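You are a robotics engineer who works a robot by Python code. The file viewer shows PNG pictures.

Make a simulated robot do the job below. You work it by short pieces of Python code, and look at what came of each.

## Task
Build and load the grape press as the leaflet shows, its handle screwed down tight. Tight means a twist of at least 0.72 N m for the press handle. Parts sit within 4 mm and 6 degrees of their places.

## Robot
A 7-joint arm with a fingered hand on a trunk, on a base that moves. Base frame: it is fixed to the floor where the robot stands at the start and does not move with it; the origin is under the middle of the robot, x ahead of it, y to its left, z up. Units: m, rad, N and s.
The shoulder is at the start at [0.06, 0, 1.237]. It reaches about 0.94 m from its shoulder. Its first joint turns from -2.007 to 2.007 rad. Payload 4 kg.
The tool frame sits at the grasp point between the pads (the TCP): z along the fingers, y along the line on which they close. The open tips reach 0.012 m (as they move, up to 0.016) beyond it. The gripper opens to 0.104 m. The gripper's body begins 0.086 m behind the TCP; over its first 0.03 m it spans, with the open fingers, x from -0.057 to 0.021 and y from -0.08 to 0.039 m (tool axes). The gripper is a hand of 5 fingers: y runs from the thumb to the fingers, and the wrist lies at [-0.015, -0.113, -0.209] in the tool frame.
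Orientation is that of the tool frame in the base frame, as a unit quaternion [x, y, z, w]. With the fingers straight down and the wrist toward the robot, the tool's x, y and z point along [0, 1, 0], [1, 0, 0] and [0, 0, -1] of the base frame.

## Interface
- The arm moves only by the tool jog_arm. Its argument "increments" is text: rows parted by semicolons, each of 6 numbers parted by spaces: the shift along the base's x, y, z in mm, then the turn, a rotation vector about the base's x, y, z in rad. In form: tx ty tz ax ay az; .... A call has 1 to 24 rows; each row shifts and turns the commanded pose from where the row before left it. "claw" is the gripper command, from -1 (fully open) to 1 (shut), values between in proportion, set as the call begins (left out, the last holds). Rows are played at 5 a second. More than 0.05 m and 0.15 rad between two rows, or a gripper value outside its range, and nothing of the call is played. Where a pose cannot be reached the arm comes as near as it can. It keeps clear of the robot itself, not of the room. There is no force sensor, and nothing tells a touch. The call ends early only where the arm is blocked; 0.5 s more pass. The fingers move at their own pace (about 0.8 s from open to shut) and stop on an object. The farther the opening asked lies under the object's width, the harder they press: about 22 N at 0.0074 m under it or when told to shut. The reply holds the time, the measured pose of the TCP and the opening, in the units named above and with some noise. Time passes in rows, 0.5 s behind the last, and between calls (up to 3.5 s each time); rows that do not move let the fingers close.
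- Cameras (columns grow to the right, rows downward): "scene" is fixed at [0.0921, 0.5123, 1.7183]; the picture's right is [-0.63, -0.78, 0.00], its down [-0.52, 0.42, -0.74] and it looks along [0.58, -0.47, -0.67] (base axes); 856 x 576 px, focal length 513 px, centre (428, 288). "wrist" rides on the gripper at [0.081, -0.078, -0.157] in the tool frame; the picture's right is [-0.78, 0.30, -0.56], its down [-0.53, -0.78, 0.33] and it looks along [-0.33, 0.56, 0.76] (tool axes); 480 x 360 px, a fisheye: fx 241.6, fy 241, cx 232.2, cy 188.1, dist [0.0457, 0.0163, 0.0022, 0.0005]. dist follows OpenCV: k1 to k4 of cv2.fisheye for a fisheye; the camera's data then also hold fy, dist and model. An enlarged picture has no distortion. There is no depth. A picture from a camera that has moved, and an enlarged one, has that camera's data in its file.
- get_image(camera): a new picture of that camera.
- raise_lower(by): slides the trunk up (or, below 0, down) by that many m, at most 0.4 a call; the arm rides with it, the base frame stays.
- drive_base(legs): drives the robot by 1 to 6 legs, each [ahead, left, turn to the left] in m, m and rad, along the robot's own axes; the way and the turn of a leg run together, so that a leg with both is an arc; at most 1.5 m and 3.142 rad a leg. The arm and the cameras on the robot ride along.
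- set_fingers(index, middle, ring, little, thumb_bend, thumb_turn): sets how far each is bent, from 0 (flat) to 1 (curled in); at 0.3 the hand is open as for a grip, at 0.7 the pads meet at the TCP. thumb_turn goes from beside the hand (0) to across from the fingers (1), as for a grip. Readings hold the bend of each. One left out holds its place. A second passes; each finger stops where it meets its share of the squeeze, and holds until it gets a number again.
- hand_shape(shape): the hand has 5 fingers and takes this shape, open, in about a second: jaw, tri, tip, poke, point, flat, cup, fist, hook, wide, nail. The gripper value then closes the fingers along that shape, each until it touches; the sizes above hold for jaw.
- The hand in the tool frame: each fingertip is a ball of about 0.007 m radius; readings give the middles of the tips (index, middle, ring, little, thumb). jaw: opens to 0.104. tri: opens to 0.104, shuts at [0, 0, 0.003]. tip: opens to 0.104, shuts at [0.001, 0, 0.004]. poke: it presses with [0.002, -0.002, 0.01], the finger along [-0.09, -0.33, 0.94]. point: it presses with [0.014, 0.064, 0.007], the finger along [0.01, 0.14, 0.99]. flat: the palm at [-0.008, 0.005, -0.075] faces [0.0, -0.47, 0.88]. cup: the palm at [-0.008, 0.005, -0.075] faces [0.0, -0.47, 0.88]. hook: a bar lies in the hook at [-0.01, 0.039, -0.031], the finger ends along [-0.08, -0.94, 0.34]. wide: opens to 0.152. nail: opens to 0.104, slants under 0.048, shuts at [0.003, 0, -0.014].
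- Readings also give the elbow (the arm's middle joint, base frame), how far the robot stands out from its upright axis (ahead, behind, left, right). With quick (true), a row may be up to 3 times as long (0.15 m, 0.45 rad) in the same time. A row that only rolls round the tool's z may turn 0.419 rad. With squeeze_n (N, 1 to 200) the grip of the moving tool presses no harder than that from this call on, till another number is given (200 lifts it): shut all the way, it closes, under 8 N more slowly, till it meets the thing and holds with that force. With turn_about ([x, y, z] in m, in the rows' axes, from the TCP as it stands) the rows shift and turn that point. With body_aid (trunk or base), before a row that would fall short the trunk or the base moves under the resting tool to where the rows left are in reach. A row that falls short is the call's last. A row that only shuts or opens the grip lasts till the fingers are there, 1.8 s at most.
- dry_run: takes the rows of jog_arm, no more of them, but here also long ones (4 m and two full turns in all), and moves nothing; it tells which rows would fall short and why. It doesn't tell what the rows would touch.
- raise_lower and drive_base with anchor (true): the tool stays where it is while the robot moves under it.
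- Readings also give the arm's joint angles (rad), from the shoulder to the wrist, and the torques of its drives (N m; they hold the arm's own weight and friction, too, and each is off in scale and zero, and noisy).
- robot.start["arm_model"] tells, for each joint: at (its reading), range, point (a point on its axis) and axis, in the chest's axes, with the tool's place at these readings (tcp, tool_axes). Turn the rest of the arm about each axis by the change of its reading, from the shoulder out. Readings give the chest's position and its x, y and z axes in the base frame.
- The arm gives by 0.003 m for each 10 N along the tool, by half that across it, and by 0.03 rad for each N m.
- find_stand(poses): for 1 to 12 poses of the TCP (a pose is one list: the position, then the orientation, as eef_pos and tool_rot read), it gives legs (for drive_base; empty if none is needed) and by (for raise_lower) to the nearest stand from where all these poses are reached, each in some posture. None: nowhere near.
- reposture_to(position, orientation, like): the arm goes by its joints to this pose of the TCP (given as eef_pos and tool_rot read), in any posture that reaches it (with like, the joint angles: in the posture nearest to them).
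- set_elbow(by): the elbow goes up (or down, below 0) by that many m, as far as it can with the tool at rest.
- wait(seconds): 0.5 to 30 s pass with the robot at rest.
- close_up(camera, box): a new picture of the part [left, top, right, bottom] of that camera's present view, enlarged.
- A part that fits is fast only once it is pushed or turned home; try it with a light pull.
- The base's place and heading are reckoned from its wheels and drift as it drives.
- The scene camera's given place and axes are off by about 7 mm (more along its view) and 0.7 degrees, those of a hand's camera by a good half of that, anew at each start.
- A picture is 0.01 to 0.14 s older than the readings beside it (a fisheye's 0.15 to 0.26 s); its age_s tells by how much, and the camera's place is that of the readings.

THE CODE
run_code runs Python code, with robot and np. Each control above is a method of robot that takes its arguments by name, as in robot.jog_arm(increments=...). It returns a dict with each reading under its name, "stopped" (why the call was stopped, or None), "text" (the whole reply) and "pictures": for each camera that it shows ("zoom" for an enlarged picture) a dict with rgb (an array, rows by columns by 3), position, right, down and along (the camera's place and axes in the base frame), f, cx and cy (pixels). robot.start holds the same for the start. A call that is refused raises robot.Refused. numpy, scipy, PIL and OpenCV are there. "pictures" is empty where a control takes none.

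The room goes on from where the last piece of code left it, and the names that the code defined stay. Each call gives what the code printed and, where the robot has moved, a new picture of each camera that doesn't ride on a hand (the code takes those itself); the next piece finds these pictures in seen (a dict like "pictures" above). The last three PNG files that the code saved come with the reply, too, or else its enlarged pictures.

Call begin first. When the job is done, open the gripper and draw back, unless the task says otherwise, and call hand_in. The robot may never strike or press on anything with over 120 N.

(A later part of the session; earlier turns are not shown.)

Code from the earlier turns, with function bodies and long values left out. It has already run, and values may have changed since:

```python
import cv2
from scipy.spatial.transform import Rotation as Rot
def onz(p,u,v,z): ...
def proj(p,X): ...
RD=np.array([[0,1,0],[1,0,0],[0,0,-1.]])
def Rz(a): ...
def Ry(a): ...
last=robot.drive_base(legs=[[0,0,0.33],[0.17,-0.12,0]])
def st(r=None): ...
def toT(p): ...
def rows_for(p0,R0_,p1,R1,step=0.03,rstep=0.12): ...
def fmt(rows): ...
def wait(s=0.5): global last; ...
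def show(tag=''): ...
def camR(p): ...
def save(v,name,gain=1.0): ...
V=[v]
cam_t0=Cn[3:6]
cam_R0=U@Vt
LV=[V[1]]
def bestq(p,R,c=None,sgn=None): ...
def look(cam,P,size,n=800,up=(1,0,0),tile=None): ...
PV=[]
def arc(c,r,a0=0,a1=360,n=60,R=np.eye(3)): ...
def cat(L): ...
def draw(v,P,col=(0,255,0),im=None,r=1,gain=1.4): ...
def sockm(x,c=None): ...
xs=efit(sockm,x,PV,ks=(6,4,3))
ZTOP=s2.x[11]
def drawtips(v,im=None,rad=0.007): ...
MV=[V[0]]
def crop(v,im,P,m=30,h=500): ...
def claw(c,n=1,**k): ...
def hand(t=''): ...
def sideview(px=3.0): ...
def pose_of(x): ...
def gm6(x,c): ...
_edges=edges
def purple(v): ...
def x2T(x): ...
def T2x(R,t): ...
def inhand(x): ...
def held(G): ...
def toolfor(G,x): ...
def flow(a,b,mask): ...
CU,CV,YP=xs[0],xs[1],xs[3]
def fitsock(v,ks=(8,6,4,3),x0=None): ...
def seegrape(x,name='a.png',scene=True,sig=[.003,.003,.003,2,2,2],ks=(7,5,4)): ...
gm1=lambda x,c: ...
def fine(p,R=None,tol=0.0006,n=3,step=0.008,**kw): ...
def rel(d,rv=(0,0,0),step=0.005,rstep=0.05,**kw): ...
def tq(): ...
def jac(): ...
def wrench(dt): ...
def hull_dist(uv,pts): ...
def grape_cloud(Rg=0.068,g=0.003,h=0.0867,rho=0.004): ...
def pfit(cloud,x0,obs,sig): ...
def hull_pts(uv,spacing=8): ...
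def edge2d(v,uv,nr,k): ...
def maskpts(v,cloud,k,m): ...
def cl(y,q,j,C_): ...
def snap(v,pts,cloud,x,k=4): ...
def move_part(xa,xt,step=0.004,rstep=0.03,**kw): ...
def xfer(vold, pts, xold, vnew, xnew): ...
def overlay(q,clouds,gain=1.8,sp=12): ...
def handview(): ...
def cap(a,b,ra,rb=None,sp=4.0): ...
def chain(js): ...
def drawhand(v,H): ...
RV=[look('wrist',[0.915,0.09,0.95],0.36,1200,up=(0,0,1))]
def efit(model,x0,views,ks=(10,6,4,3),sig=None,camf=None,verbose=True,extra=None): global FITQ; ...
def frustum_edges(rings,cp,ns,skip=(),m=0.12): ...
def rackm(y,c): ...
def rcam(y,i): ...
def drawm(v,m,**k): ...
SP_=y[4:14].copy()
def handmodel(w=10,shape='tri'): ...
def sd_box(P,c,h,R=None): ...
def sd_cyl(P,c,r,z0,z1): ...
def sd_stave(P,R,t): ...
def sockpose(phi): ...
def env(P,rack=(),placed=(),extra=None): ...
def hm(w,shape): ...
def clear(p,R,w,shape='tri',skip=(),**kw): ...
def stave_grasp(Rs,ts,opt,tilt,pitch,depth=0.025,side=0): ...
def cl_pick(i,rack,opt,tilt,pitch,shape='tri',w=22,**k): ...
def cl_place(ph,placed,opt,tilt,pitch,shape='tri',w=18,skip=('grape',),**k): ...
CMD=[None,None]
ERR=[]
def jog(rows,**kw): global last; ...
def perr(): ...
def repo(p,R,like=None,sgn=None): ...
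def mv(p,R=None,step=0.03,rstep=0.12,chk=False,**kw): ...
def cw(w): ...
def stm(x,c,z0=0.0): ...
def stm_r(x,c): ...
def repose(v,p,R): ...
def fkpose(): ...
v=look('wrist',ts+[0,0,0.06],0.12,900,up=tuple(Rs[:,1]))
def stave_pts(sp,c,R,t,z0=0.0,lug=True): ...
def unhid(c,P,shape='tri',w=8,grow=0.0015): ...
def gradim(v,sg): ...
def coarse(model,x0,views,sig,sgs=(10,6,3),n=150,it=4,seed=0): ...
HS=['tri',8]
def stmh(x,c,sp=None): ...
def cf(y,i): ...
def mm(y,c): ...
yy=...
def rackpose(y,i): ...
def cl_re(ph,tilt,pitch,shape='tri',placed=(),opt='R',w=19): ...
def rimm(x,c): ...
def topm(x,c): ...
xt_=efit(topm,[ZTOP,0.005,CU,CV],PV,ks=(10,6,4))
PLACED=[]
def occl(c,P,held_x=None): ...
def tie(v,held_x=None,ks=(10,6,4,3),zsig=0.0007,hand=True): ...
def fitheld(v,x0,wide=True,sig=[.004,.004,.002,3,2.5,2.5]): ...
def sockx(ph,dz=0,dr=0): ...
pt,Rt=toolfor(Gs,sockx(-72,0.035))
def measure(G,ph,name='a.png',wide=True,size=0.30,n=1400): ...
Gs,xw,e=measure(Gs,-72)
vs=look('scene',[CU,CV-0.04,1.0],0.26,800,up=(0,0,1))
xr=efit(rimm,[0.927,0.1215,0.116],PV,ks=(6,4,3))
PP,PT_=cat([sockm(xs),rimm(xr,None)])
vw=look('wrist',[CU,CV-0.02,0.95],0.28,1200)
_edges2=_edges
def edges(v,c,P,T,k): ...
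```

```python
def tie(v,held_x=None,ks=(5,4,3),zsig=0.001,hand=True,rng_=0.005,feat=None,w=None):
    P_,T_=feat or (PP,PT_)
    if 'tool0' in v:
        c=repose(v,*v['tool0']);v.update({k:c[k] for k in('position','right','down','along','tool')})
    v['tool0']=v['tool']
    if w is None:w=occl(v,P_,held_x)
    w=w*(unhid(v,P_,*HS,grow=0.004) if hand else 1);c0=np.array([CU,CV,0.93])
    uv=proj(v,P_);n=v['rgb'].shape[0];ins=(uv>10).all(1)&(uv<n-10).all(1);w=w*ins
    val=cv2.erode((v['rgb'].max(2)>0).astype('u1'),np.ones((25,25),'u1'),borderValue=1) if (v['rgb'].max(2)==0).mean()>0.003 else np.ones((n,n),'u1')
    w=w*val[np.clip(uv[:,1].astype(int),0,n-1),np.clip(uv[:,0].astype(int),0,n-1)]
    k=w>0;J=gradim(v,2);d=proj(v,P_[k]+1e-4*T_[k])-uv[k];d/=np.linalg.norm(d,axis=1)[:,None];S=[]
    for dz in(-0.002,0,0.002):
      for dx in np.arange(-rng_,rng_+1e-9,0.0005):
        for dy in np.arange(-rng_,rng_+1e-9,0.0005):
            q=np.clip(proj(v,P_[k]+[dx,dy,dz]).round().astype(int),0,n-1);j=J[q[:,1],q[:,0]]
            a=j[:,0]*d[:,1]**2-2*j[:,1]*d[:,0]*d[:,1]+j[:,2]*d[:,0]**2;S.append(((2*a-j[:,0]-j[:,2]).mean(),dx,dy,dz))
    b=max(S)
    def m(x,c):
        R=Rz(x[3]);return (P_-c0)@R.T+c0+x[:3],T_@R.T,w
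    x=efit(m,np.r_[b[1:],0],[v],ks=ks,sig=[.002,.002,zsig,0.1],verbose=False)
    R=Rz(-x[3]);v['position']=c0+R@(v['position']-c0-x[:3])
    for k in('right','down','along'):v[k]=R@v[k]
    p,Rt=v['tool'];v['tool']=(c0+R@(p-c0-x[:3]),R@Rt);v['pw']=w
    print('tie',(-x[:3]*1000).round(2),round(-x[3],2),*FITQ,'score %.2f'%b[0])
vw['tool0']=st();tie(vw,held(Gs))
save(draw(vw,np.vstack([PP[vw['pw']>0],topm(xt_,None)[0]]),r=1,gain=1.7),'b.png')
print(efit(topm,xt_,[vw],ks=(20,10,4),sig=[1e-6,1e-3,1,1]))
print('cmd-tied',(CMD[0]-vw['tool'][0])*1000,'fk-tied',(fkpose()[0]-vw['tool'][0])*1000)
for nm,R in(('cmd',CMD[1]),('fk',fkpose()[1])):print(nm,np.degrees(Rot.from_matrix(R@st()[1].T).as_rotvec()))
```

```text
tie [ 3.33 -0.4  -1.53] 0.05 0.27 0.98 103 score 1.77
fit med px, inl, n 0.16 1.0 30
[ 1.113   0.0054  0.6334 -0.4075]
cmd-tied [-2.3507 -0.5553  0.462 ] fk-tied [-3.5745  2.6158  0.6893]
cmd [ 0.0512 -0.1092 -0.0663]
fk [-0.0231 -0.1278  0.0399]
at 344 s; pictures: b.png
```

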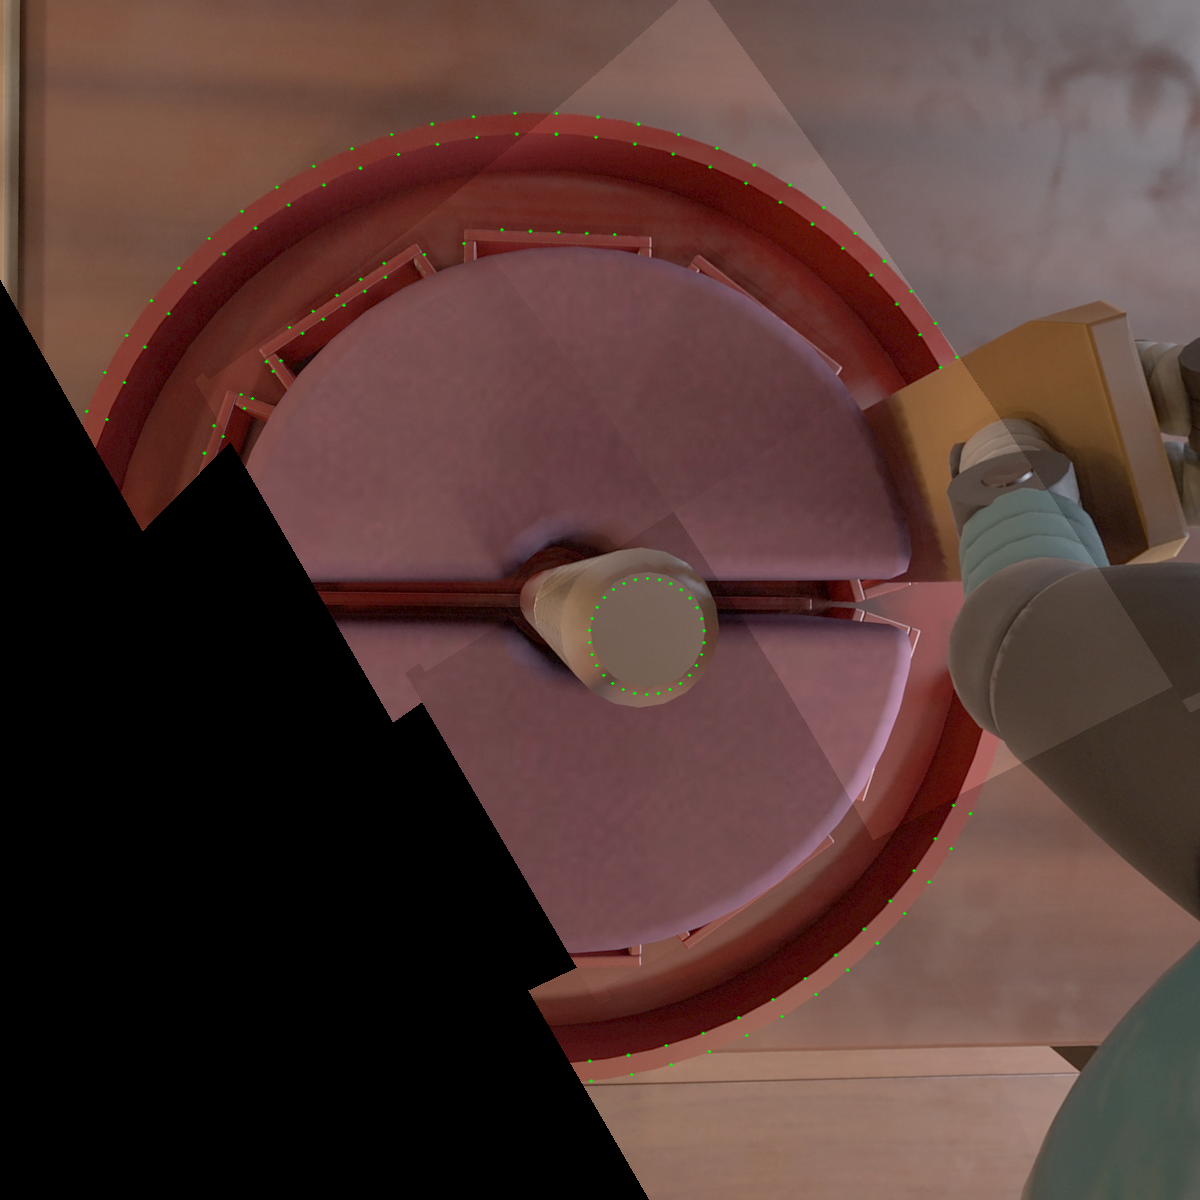

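```python
def stmo(x,c):
    P,T,w=stmh(x,c)
    if c.get('oc') is None:
        o=c['position'];s=np.linspace(0.003,0.15,50);D=o-P;D/=np.linalg.norm(D,axis=1)[:,None];Q=(P[:,None]+D[:,None]*s[None,:,None]).reshape(-1,3)
        d=np.minimum(sd_cyl(Q,[CU,CV],0.0715,0.9,0.997),sd_cyl(Q,[CU,CV],0.010,0.9,ZTOP))
        for ph in PLACED:d=np.minimum(d,sd_stave(Q,*sockpose(ph))-0.0015)
        c['oc']=(d.reshape(len(P),-1)>0).all(1)&(P[:,2]>0.9335)|(np.hypot(P[:,0]-CU,P[:,1]-CV)>0.2)
    return P,T,w*c['oc']
def fitheld(v,x0,wide=True,sig=[.004,.004,.002,3,2.5,2.5]):
    v['uh']=v['oc']=None
    x=coarse(stmo,x0,[v],sig) if wide else x0;v['uh']=v['oc']=None
    x=efit(stmo,x,[v],ks=(8,4,3),sig=[.003,.003,.002,3,3,3],verbose=False);return x
def offs(xw,ph):
    Rk,tk=sockpose(ph);return np.r_[Rk.T@(xw[:3]-tk)*1000,np.degrees(Rk.T@Rot.from_matrix(x2T(xw)[0]@Rk.T).as_rotvec())]
def measure(G,ph,name='a.png',wide=False,size=0.29,n=1200,scene=True):
    x0=held(G);Rs,ts=x2T(x0)
    vw=look('wrist',0.25*ts+0.75*np.array([CU,CV,0.93]),size,n)
    v=look('wrist',ts+[0,0,0.06],0.11,750,up=tuple(Rs[:,1]))
    x=fitheld(v,x0,wide);q=FITQ;G=inhand(x)
    tie(vw,x);p,R=vw['tool'];xw=T2x(R@G[0],p+R@G[1]);e=offs(xw,ph)
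    print('held fit',*q,'G',(G[1]*1000).round(1),'off socket (r,t,z, rot)',e.round(2))
    ims=[crop(v,drawm(v,stmo(x,v)),stmh(x,v)[0],40,560),cv2.resize(draw(vw,PP[vw['pw']>0],r=2),(560,560),interpolation=cv2.INTER_AREA)]
    if scene:
        vs=look('scene',ts+[0,0,0.05],0.18,700,up=(0,0,1));ims.append(crop(vs,drawm(vs,stmo(xw,vs)),stmh(xw,vs)[0],60,560))
    save(np.hstack(ims),name);return G,xw,e
vs=look('scene',[CU,CV,0.94],0.28,900,up=(0,0,1));tie(vs,hand=False,zsig=1e-5)
G0=inhand(xw) if False else None
Gs,xw,e=measure(Gs,-72)
```

```text
tie [-0.88  2.3   2.  ] 0.24 0.33 0.98 368 score 1.80
tie [ 3.32 -0.4  -1.6 ] 0.09 0.25 0.97 102 score 1.76
held fit 0.36 0.95 41 G [-47.7  -5.3  90.8] off socket (r,t,z, rot) [-1.76  0.58 33.21 -1.07 -0.21 -0.89]
at 344 s; pictures: a.png
```

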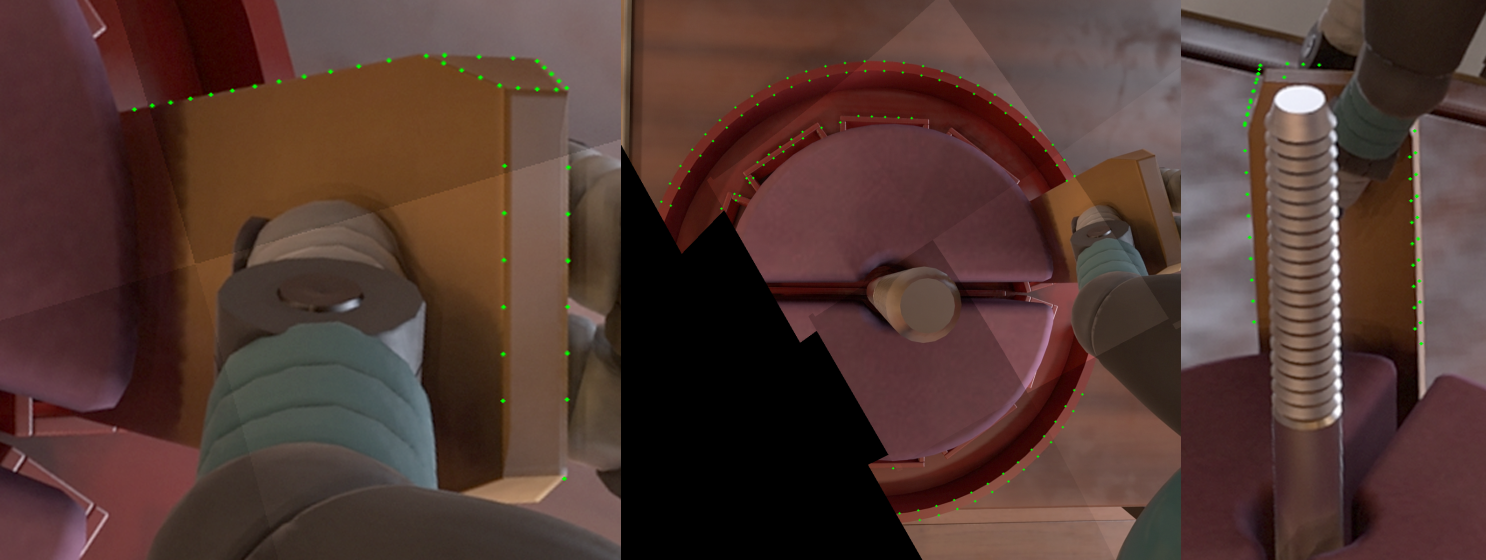

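```python
mv(CMD[0]+[0,0,0.05],step=0.012);wait()
Gs,xw,e=measure(Gs,-72,wide=True)
mv(CMD[0]+[0,0,-0.05],step=0.012);wait()
def measure2(G,ph,name='b.png',size=0.29,n=1200):
    """tie only, the grip taken as known; the stave's top is checked"""
    x0=held(G);Rs,ts=x2T(x0)
    vw=look('wrist',0.25*ts+0.75*np.array([CU,CV,0.93]),size,n)
    v=look('wrist',ts+[0,0,0.06],0.11,750,up=tuple(Rs[:,1]));v['uh']=v['oc']=None
    x=efit(stmo,x0,[v],ks=(8,4,3),sig=[.0003,.0003,.0001,1,.15,.15],verbose=False);q=FITQ;G2=inhand(x)
    tie(vw,x);p,R=vw['tool'];xw=T2x(R@G[0],p+R@G[1]);e=offs(xw,ph);e2=offs(T2x(R@G2[0],p+R@G2[1]),ph)
    print('off',e.round(2),'refit',e2.round(2),*q)
    vs=look('scene',ts+[0,0,0.05],0.18,700,up=(0,0,1))
    ims=[crop(v,drawm(v,stmo(x0,v)),stmh(x,v)[0],40,560),cv2.resize(draw(vw,PP[vw['pw']>0],r=2),(560,560),interpolation=cv2.INTER_AREA),crop(vs,drawm(vs,stmo(xw,vs)),stmh(xw,vs)[0],60,560)]
    save(np.hstack(ims),name);return xw,e,e2
xw,e,e2=measure2(Gs,-72)
```

```text
tie [2.57 0.27 0.  ] -0.01 0.26 0.94 159 score 1.78
held fit 0.33 0.91 54 G [-48.   -0.9  91.7] off socket (r,t,z, rot) [ 2.03  0.81 82.04 -0.79 -1.7   0.22]
tie [ 2.    0.37 -0.89] 0.04 0.24 0.98 101 score 1.75
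off [ 0.51  0.18 32.35 -0.79 -1.7   0.26] refit [ 0.72  0.67 32.34 -0.83 -1.45  0.19] 0.31 0.88 43
at 348 s; pictures: scene, a.png, b.png
```

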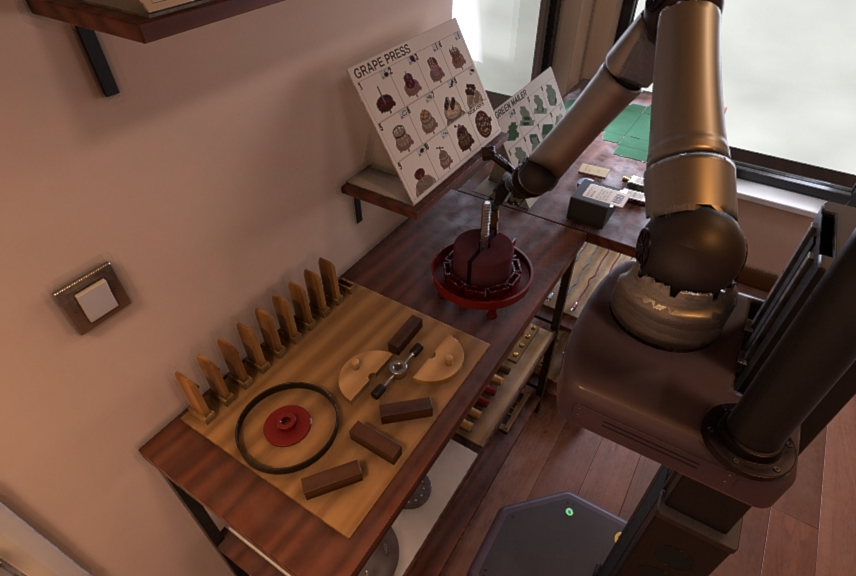

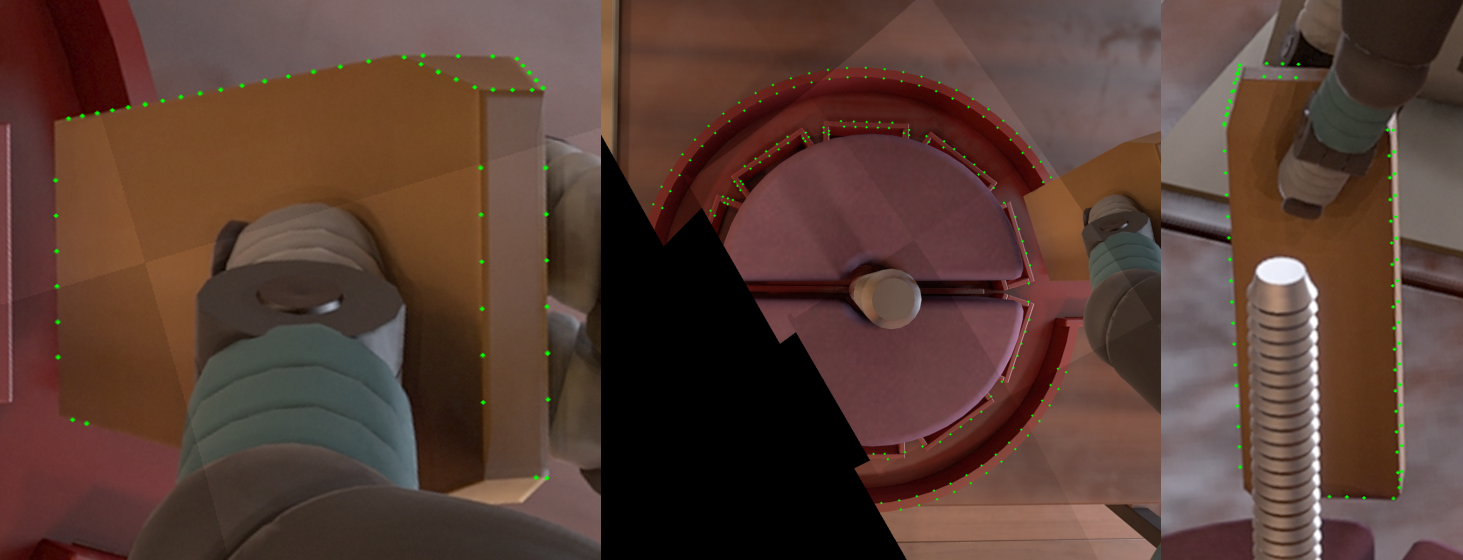

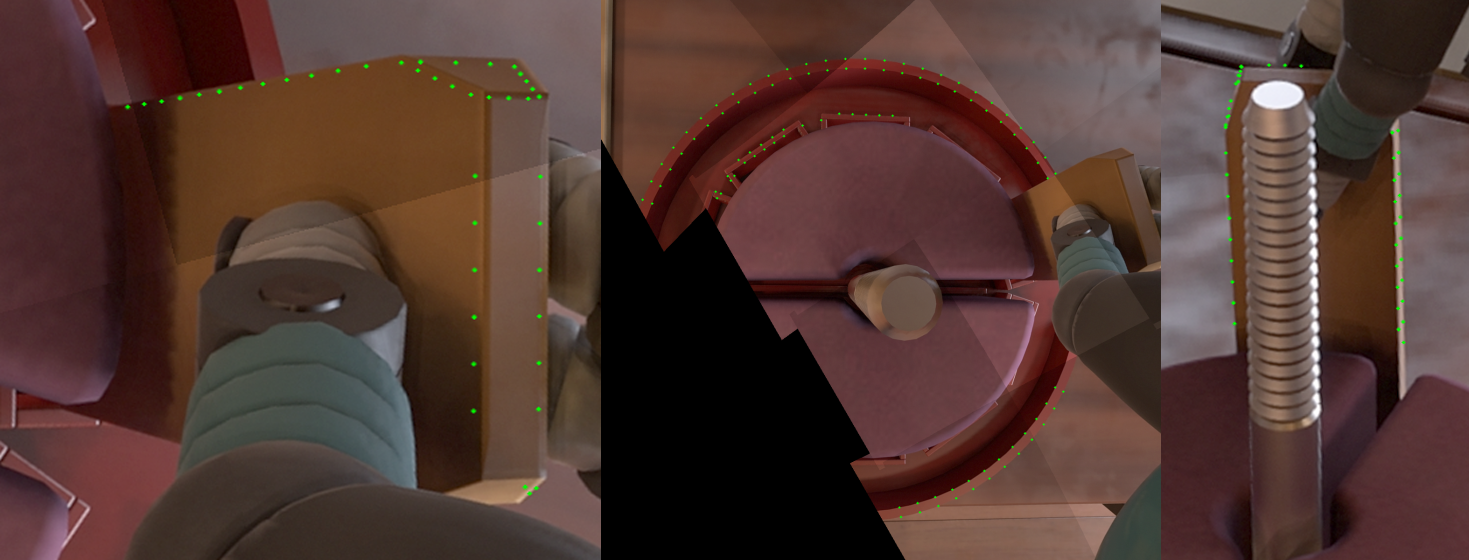

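```python
print(ERR[-3:])
mv(CMD[0]+[0,0,0.05],step=0.012);wait()
def grip_now(G,wide=False):
    x0=held(G);Rs,ts=x2T(x0);v=look('wrist',ts+[0,0,0.06],0.11,750,up=tuple(Rs[:,1]));x=fitheld(v,x0,wide);G=inhand(x)
    top=G[1]+G[0]@[0,0,0.1]
    print('t',last['time'],'foot',(G[1]*1000).round(1),'pinch',(top*1000).round(1),'axes',np.degrees(Rot.from_matrix(G[0]@(RD@Ry(26))).as_rotvec()).round(1),*FITQ,last['gripper_width']);return G,v,x
for i in range(4):
    Gs,v,x=grip_now(Gs,i==0);wait(2)
for i in range(2):
    mv(CMD[0]+[0,0,0.04],step=0.012);mv(CMD[0]+[0,0,-0.04],step=0.012);wait();Gs,v,x=grip_now(Gs)
save(drawm(v,stmo(x,v)),'a.png')
```

```text
[array([-0.96,  0.9 ,  0.97, -0.05,  0.11,  0.07]), array([-0.51,  1.28, -0.83, -0.14, -0.  , -0.07]), array([-0.6 ,  2.26,  0.27, -0.06, -0.03,  0.09])]
t 350.0 foot [-46.5  -0.8  92.5] pinch [-0.5  0.3  3.7] axes [ 2.5 -1.3 -3.6] 0.22 0.93 58 0.0043
t 352.0 foot [-46.4  -0.8  92.4] pinch [-0.4  0.2  3.6] axes [ 2.5 -1.3 -3.6] 0.21 0.9 58 0.0043
t 354.0 foot [-46.2  -0.5  92.5] pinch [-0.4  0.3  3.6] axes [ 2.6 -1.2 -4.2] 0.23 0.91 58 0.0041
t 356.0 foot [-45.9  -0.9  92.2] pinch [-0.2  0.2  3.3] axes [ 2.8 -1.2 -4. ] 0.19 0.91 58 0.0044
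mv err [-0.28  2.25  3.27 -0.02  0.22 -0.04]
t 360.9 foot [-45.8  -3.2  88.1] pinch [ 1.  -2.1 -0.2] axes [ 2.8 -1.9 -4. ] 0.23 0.93 30 0.0044
t 364.0 foot [-50.5   0.7 101.5] pinch [-5.4  4.7 12.3] axes [ 4.4 -0.7 -3.7] 0.53 0.88 41 0.0045
at 364 s; pictures: scene, a.png
```

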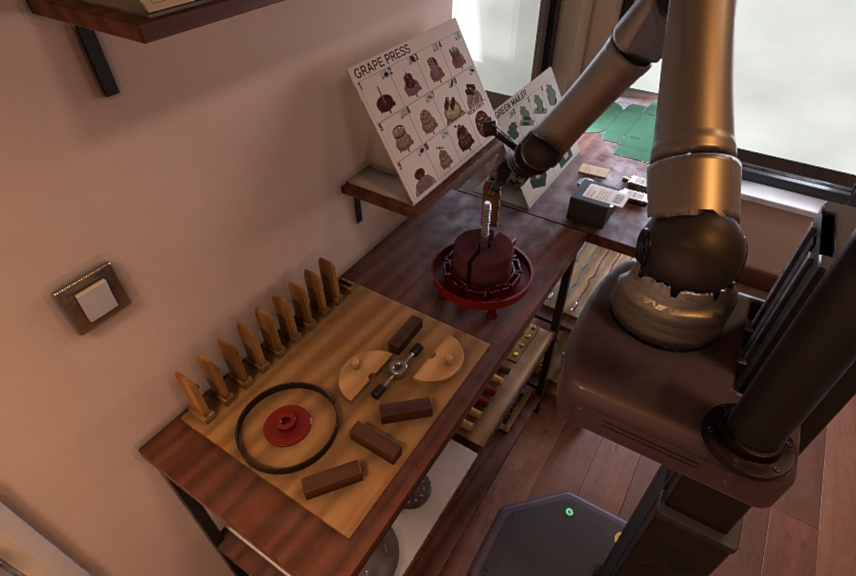

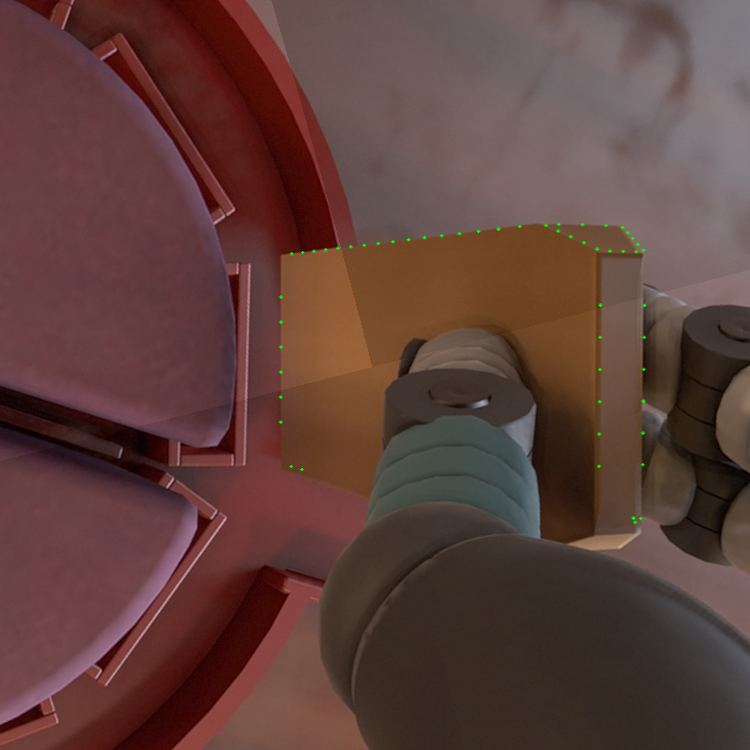

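```python
def stave_pts(sp,c,R,t,z0=0.0,lug=True):
    th,w,Hh,tp,wt,tt,lo,lw,lz,lh=sp;cp=R.T@(c['position']-t)
    rings=[(-th/2,th/2,w/2,max(z0,0.003)),(-th/2,th/2,w/2,Hh-tp),(-th/2,-th/2+tt,wt/2,Hh)];ns=[32,7]
    if z0==0:rings=[(-th/2+.0015,th/2-.0015,w/2-.0015,0)]+rings;ns=[1]+ns
    P,T,vis=frustum_edges(rings,cp,ns,skip=(0,) if z0>0 else (),m=0.04)
    P2,T2,v2=frustum_edges([(th/2,th/2+lo,lw/2,lz-lh),(th/2,th/2+lo,lw/2,lz)],cp,[2])
    v2=v2*(cp[0]>th/2)*lug*0.5
    return np.vstack([P,P2])@R.T+t,np.vstack([T,T2])@R.T,np.r_[vis,v2]
def stmh(x,c,sp=None):
    P,T,w=stave_pts(SP_ if sp is None else sp,c,*x2T(x))
    if c.get('uh') is None:c['uh']=unhid(c,P,*HS,grow=-0.002)
    return P,T,w*c['uh']
def fitheld(v,x0,wide=True,sig=[.003,.003,.0005,3,2,2]):
    v['uh']=v['oc']=None;best=None
    for seed in range(3):
        x=coarse(stmo,x0,[v],sig,seed=seed)
        x=efit(stmo,x,[v],ks=(8,4,3),sig=[.003,.003,.0002,3,3,3],verbose=False)
        sc=FITQ[1]*FITQ[2]
        if best is None or sc>best[0]:best=(sc,x,FITQ)
    globals()['FITQ']=best[2];return best[1]
def Gnom(opt,tilt,pitch,depth=0.025):
    p,R=stave_grasp(np.eye(3),np.zeros(3),opt,tilt,pitch,depth);return R.T,-R.T@p
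GN=Gnom('R',26,0);print(GN[1])
def align(xw,ph,dz,step=0.004):
    p,R=CMD;Ra,ta=x2T(xw);Rb,tb=x2T(sockx(ph,dz));dR=Rb@Ra.T
    # the tool's own offset from the foot is taken from the grip
    arm=-(Ra@Gs[0].T)@Gs[1];mv(p+(tb+dR@arm)-(ta+arm),dR@R,step=step,rstep=0.03)
def force(t0):
    W=1/np.array([.5,.6,.5,.4,.1,.1,.1]);J=jac()[:3]
    return np.linalg.lstsq(J.T*W[:,None],-(tq()-t0)*W,rcond=None)[0]
Gs,xw,e=measure(GN,-72,wide=True)
```

```text
[-0.0443  0.      0.0938]
tie [1.26 0.47 0.27] 0.12 0.24 0.96 157 score 1.78
held fit 0.32 0.95 97 G [-47.1  -1.6  93.4] off socket (r,t,z, rot) [ 1.52  2.24 83.46 -0.06 -1.34  1.56]
at 364 s; pictures: a.png
```

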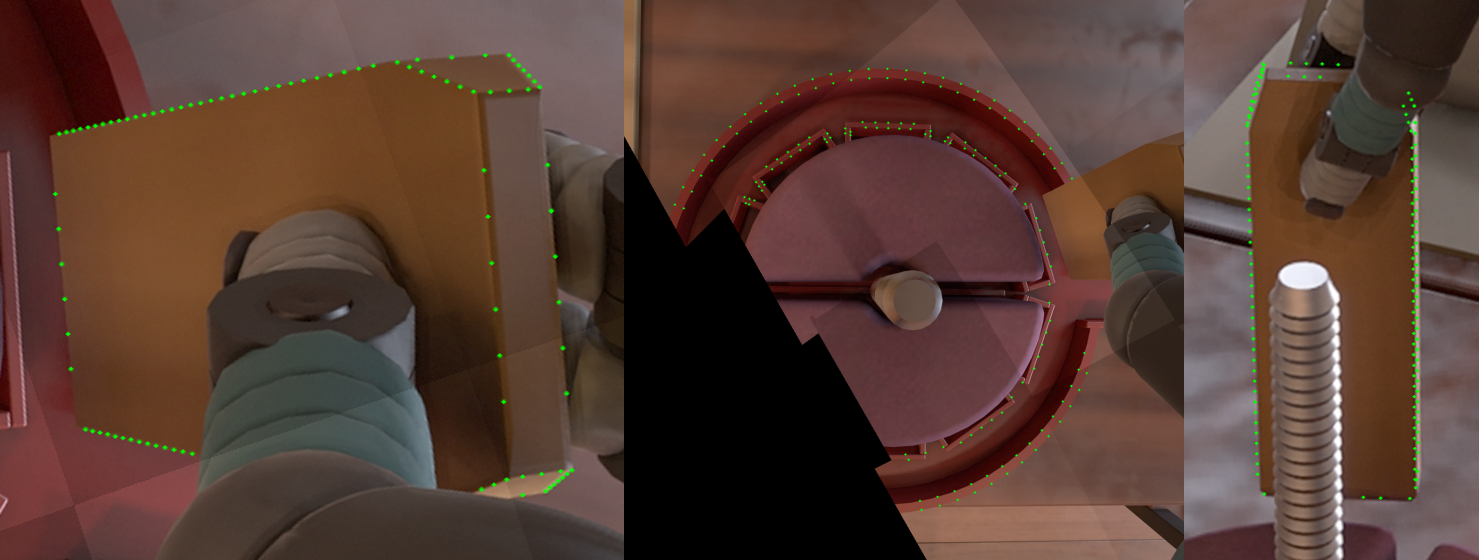

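```python
def insert(z_now,fmax=7.0,z_end=-0.003,steps=None):
    """z_now: foot height over the socket's floor"""
    mv(CMD[0]+[0,0,0.024-z_now],step=0.003);z=0.024;t0=tq();p0=st()[0][2];log=[]
    while z>z_end+1e-6:
        d=0.002 if (z>0.0145 or z<0.005) else 0.003
        mv(CMD[0]+[0,0,-d],step=0.0015);z-=d;F=force(t0);log.append((round(z*1000,1),F.round(1).tolist()))
        if F[2]>fmax:break
    print(log);return z,F
align(xw,-72,0.032,step=0.008);wait()
xw,e,e2=measure2(Gs,-72)
```

```text
tie [ 2.26  0.24 -0.85] 0.09 0.24 1.0 103 score 1.78
off [-0.03  0.12 29.5   0.1  -0.02  0.02] refit [ 0.47 -0.79 29.52 -0.15  0.1  -1.33] 0.45 0.87 67
at 366 s; pictures: scene, b.png
```

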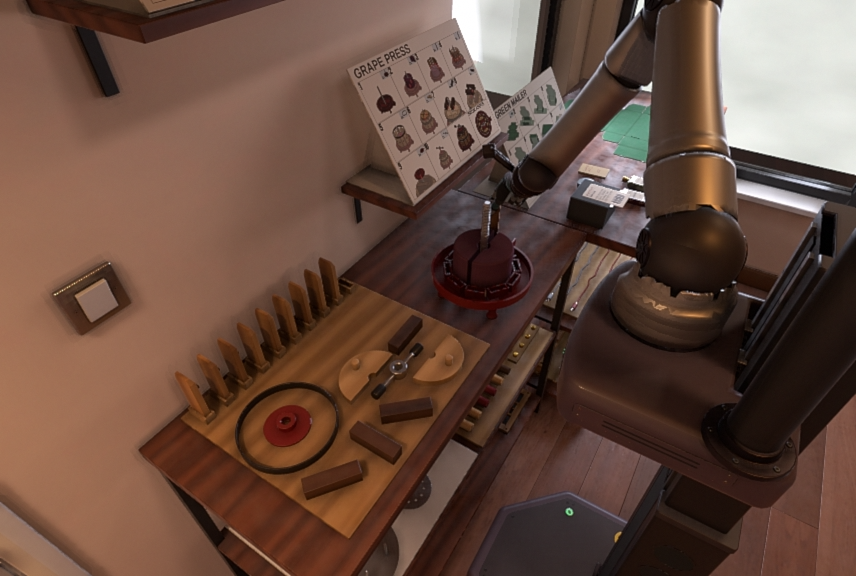

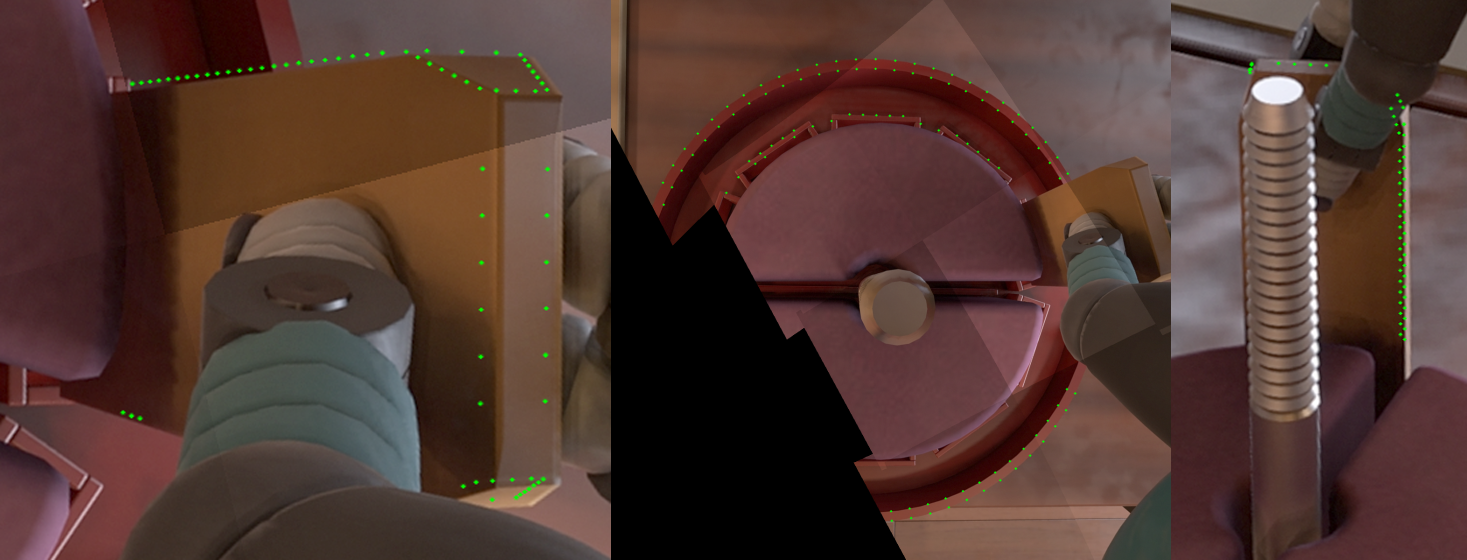

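```python
def toolofcam(b):
    R=camR(b)@cam_R0.T;return b['position']-R@cam_t0,R
for i in range(3):
    b=toT(robot.get_image(camera='wrist')['pictures']['wrist']);p,R=toolofcam(b)
    print((p-st()[0])*1000,np.degrees(Rot.from_matrix(R@st()[1].T).as_rotvec()))
print('last look',(toolofcam(v['base'])[0]-v['tool'][0])*1000)
hand()
x0=held(Gs);Rs,ts=x2T(x0);v=look('wrist',ts+[0,0,0.06],0.11,750,up=tuple(Rs[:,1]));x=fitheld(v,x0);print((inhand(x)[1]-Gs[1])*1000,(inhand(x)[1]+inhand(x)[0]@[0,0,.1])*1000,FITQ)
save(drawtips(v,drawm(v,stmo(x,v))),'a.png')
```

```text
[-1.244  -0.8108  1.1897] [-0.0218 -0.0129  0.0338]
[-1.244  -0.8108  1.1897] [-0.0218 -0.0129  0.0338]
[-1.244  -0.8108  1.1897] [-0.0218 -0.0129  0.0338]
last look [-0.9296 -0.4029 -0.7312]
 w 0.0045 bend [0.68, 0.67, 1.0, 1.0, 0.67, 1.0] tips [[8, 9, 3], [-8, 11, 4], [-25, -4, -66], [-37, -5, -70], [-1, -11, 3]]
[ 0.1128  0.5127 -2.0795] [-1.86    0.7065  2.132 ] (np.float64(0.41), np.float64(0.91), 70)
at 366 s; pictures: a.png
```

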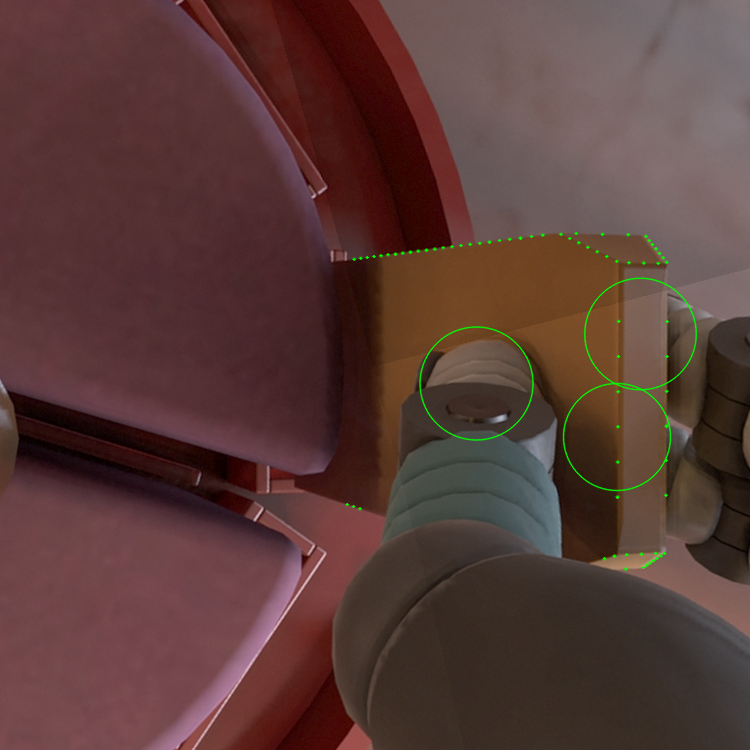

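```python
allv=LV+MV[1:]+[RV[0],RV[1]]+[V[0]]
A=[(q['tool'][1].T@(q['rawp']-q['tool'][0]),Rot.from_matrix(q['tool'][1].T@q['rawR']@cam_R0.T).as_rotvec()) for q in allv]
print(np.mean([a for a,b in A],0),np.std([a for a,b in A],0),np.degrees(np.mean([b for a,b in A],0)))
cam_t0=np.array([0.081,-0.078,-0.157]);cam_R0=Rot.from_rotvec(np.mean([b for a,b in A],0)).as_matrix()@cam_R0
_st=st;_c=[None,None]
def st(r=None):
    if _c[0] is not last:
        _c[0]=last;_c[1]=toolofcam(toT(robot.get_image(camera='wrist')['pictures']['wrist']))
    return _c[1][0].copy(),_c[1][1].copy()
print(perr())
mv(CMD[0]+[0,0,0.052],step=0.012);print(perr());wait();print(perr())
Gs,xw,e=measure(GN,-72,wide=True)
align(xw,-72,0.032,step=0.008);print(perr());wait();print(perr())
xw,e,e2=measure2(Gs,-72)
```

```text
[ 0.0806 -0.0782 -0.1578] [0.0007 0.0008 0.0008] [-0.0562  0.0554 -0.0268]
[-1.21 -0.07  1.17 -0.01  0.06  0.15]
[0.21 2.32 2.11 0.09 0.12 0.27]
[-0.09  1.92  2.05  0.06  0.1   0.25]
tie [ 1.8  -0.92 -0.55] 0.02 0.3 0.94 168 score 1.79
held fit 0.23 0.93 98 G [-44.5  -2.6  93.5] off socket (r,t,z, rot) [-0.99  1.77 84.93  0.58  0.47 -1.36]
[-1.07  1.01  0.35  0.07 -0.04 -0.03]
[-1.2   1.2   0.22  0.09 -0.03 -0.04]
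tie [ 2.07 -1.01 -0.64] 0.0 0.26 0.99 97 score 1.79
off [ 0.55 -0.83 30.08  0.13 -0.01 -0.3 ] refit [ 0.42 -1.16 30.71 -0.23 -0.1  -0.99] 0.3 0.88 76
at 371 s; pictures: scene, a.png, b.png
```

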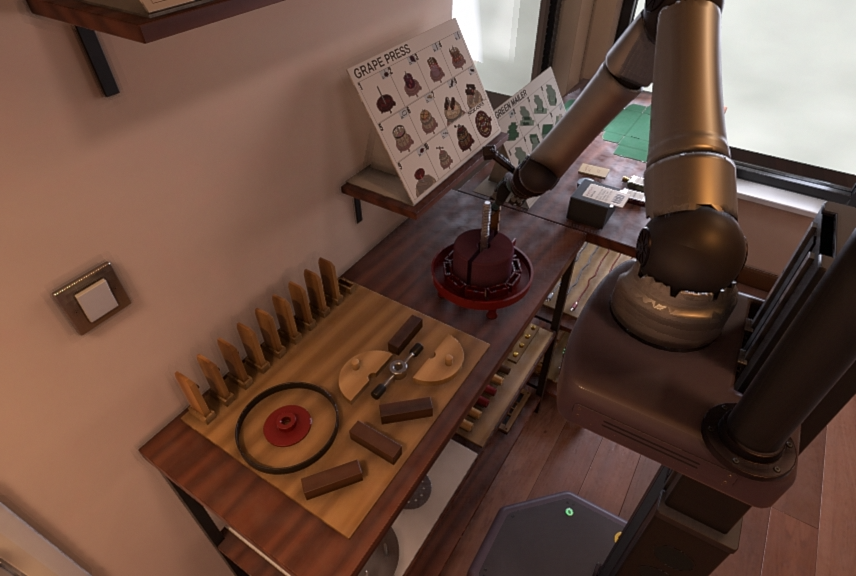

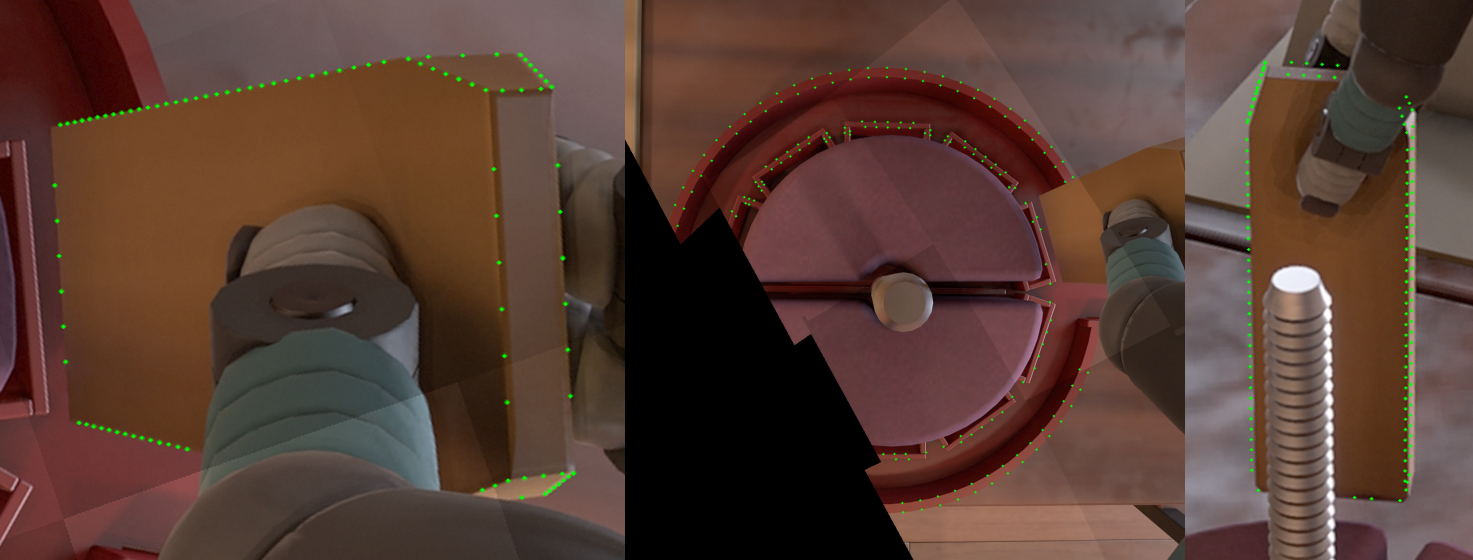

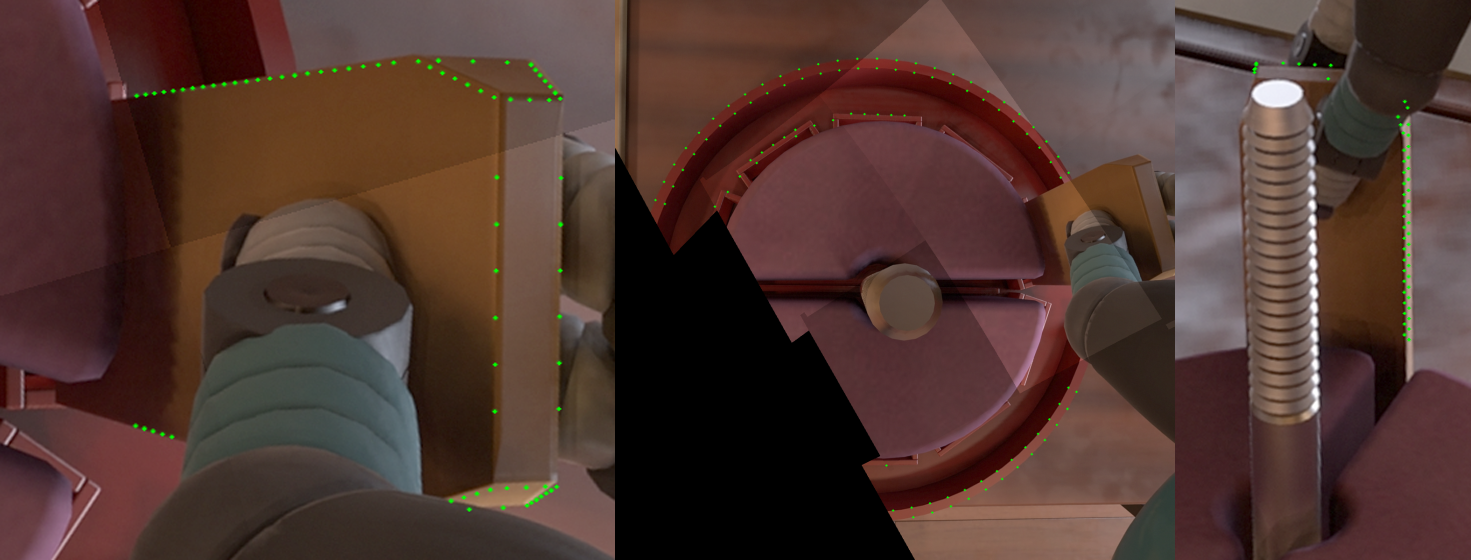

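```python
Rk,tk=sockpose(-72)
mv(CMD[0]+Rk@[-0.0004,0.0012,0]);print(perr())
z,F=insert(0.030);wait();print(z,F,perr());hand()
xw,e,e2=measure2(Gs,-72)
```

```text
[-2.31  2.01  0.38 -0.03 -0.01 -0.17]
mv err [-2.66  2.3   1.21  0.09 -0.01 -0.18]
mv err [-2.58  1.64  2.43  0.   -0.   -0.07]
mv err [-2.49  1.35  2.06  0.06 -0.06 -0.17]
[(22.0, [0.4, 0.1, 0.4]), (20.0, [1.1, -0.8, -0.8]), (18.0, [0.2, 0.0, 0.4]), (16.0, [0.6, -0.1, -0.6]), (14.0, [0.5, -0.4, -0.1]), (11.0, [1.8, -1.2, -1.8]), (8.0, [0.7, -0.2, -0.3]), (5.0, [0.8, -0.6, -1.3]), (3.0, [1.2, -0.6, -0.7]), (1.0, [1.1, -0.8, -1.8]), (-1.0, [1.2, -1.3, -0.9]), (-3.0, [0.7, -1.0, 1.0])]
-0.003000000000000007 [ 0.7392 -1.0187  0.9789] [-1.13  0.22  2.59  0.05 -0.06 -0.14]
 w 0.0047 bend [0.68, 0.68, 1.0, 1.0, 0.67, 1.0] tips [[10, 9, 4], [-8, 10, 3], [-25, -4, -66], [-37, -5, -70], [0, -11, 4]]
tie [ 2.05 -0.06 -0.97] 0.07 0.25 1.0 83 score 1.72
off [ 0.28  0.53 -0.88  0.15 -0.06 -0.34] refit [ 0.19  0.48  0.14 -0.1  -0.18 -0.3 ] 0.42 0.87 61
at 380 s; pictures: scene, b.png
```

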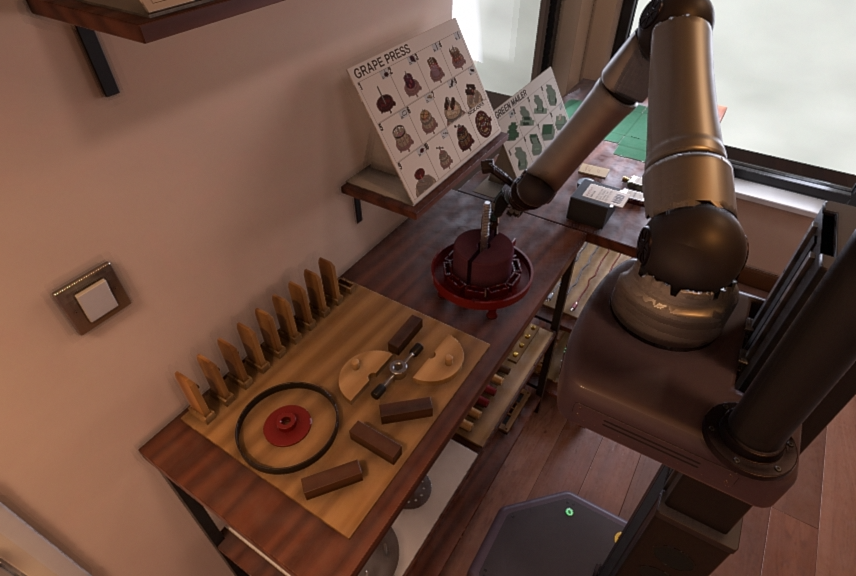

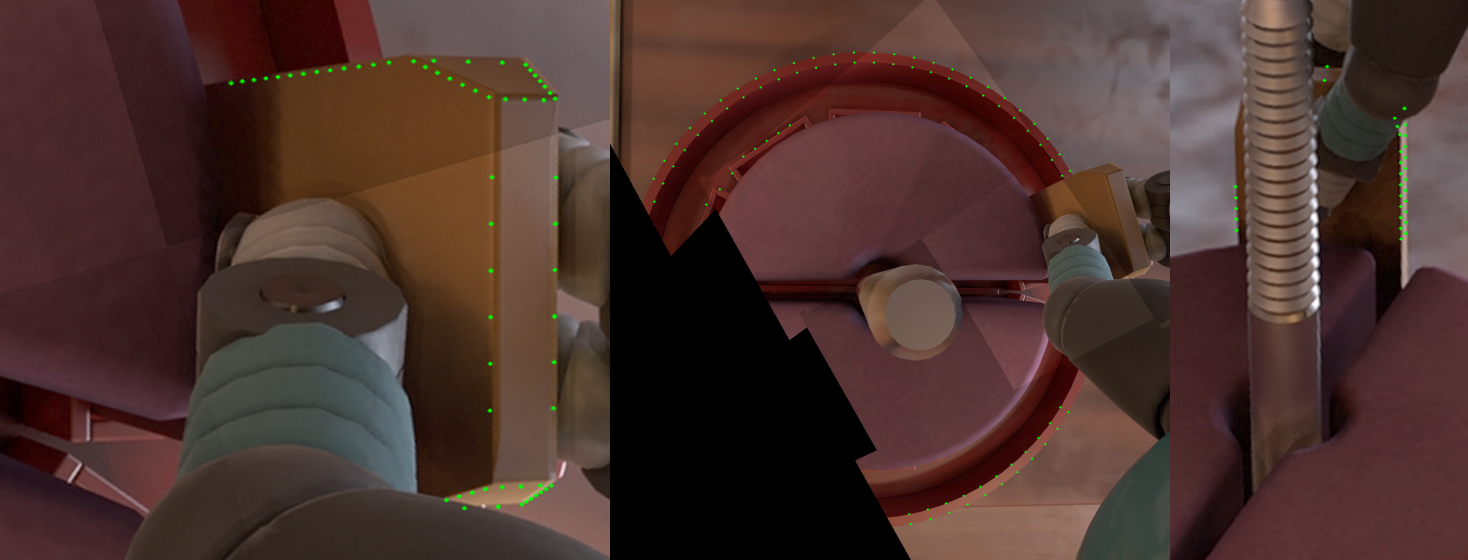

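```python
def mv(p,R=None,step=0.03,rstep=0.12,chk=False,**kw):
    R=CMD[1] if R is None else R
    if chk:
        d=robot.dry_run(increments=fmt(rows_for(CMD[0],CMD[1],p,R,0.15,0.4)))['text']
        if not d.startswith('every'):raise Exception(d)
    jog(rows_for(CMD[0],CMD[1],p,R,step,rstep),**kw)
    e=perr()
    if np.linalg.norm(e[:3])>4.5 or np.linalg.norm(e[3:])>1.2:print('mv err',e)
TIE=np.array([0.00205,-0.0001,-0.001])
claw(cw(0.021),3);hand()
mv(CMD[0]+[0,0,0.003]);print(perr())
pg,Rh=stave_grasp(*sockpose(-72),'R',-14,0);pg=pg-TIE
print(min(clear(*stave_grasp(*sockpose(-72),'R',t,0),21,skip=('grape',)) for t in range(-14,27,4)))
mv(pg-np.r_[perr()[:2],0]/2000+[0,0,0.001],Rh,rstep=0.05,chk=True);wait();show();print(perr())
vw=look('wrist',[CU,CV-0.04,0.98],0.29,1000);tie(vw)
vs=look('scene',[CU+0.03,CV-0.04,1.08],0.34,900,up=(0,0,1))
save(draw(vw,np.vstack([PP[vw['pw']>0],stave_pts(SP_,vw,*sockpose(-72))[0]])),'a.png');save(vs,'b.png',1.5)
```

```text
w 0.0207 bend [0.61, 0.62, 0.96, 0.96, 0.62, 1.0] tips [[8, 19, 3], [-9, 18, 4], [-26, -7, -56], [-37, -8, -61], [0, -19, 4]]
[-1.11  0.07  1.08 -0.02 -0.03 -0.16]
(0.0114, 'spindle', 'flange')
 p [ 0.6559 -0.4855  1.0174] w 0.0207 q [ 0.597  1.028  0.08   1.543  1.782 -0.653 -1.346]
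[-1.22  0.37  1.01  0.27  0.12  0.05]
tie [ 0.96 -0.02 -2.05] 0.12 0.42 0.92 219 score 1.73
at 387 s; pictures: scene, a.png, b.png
```

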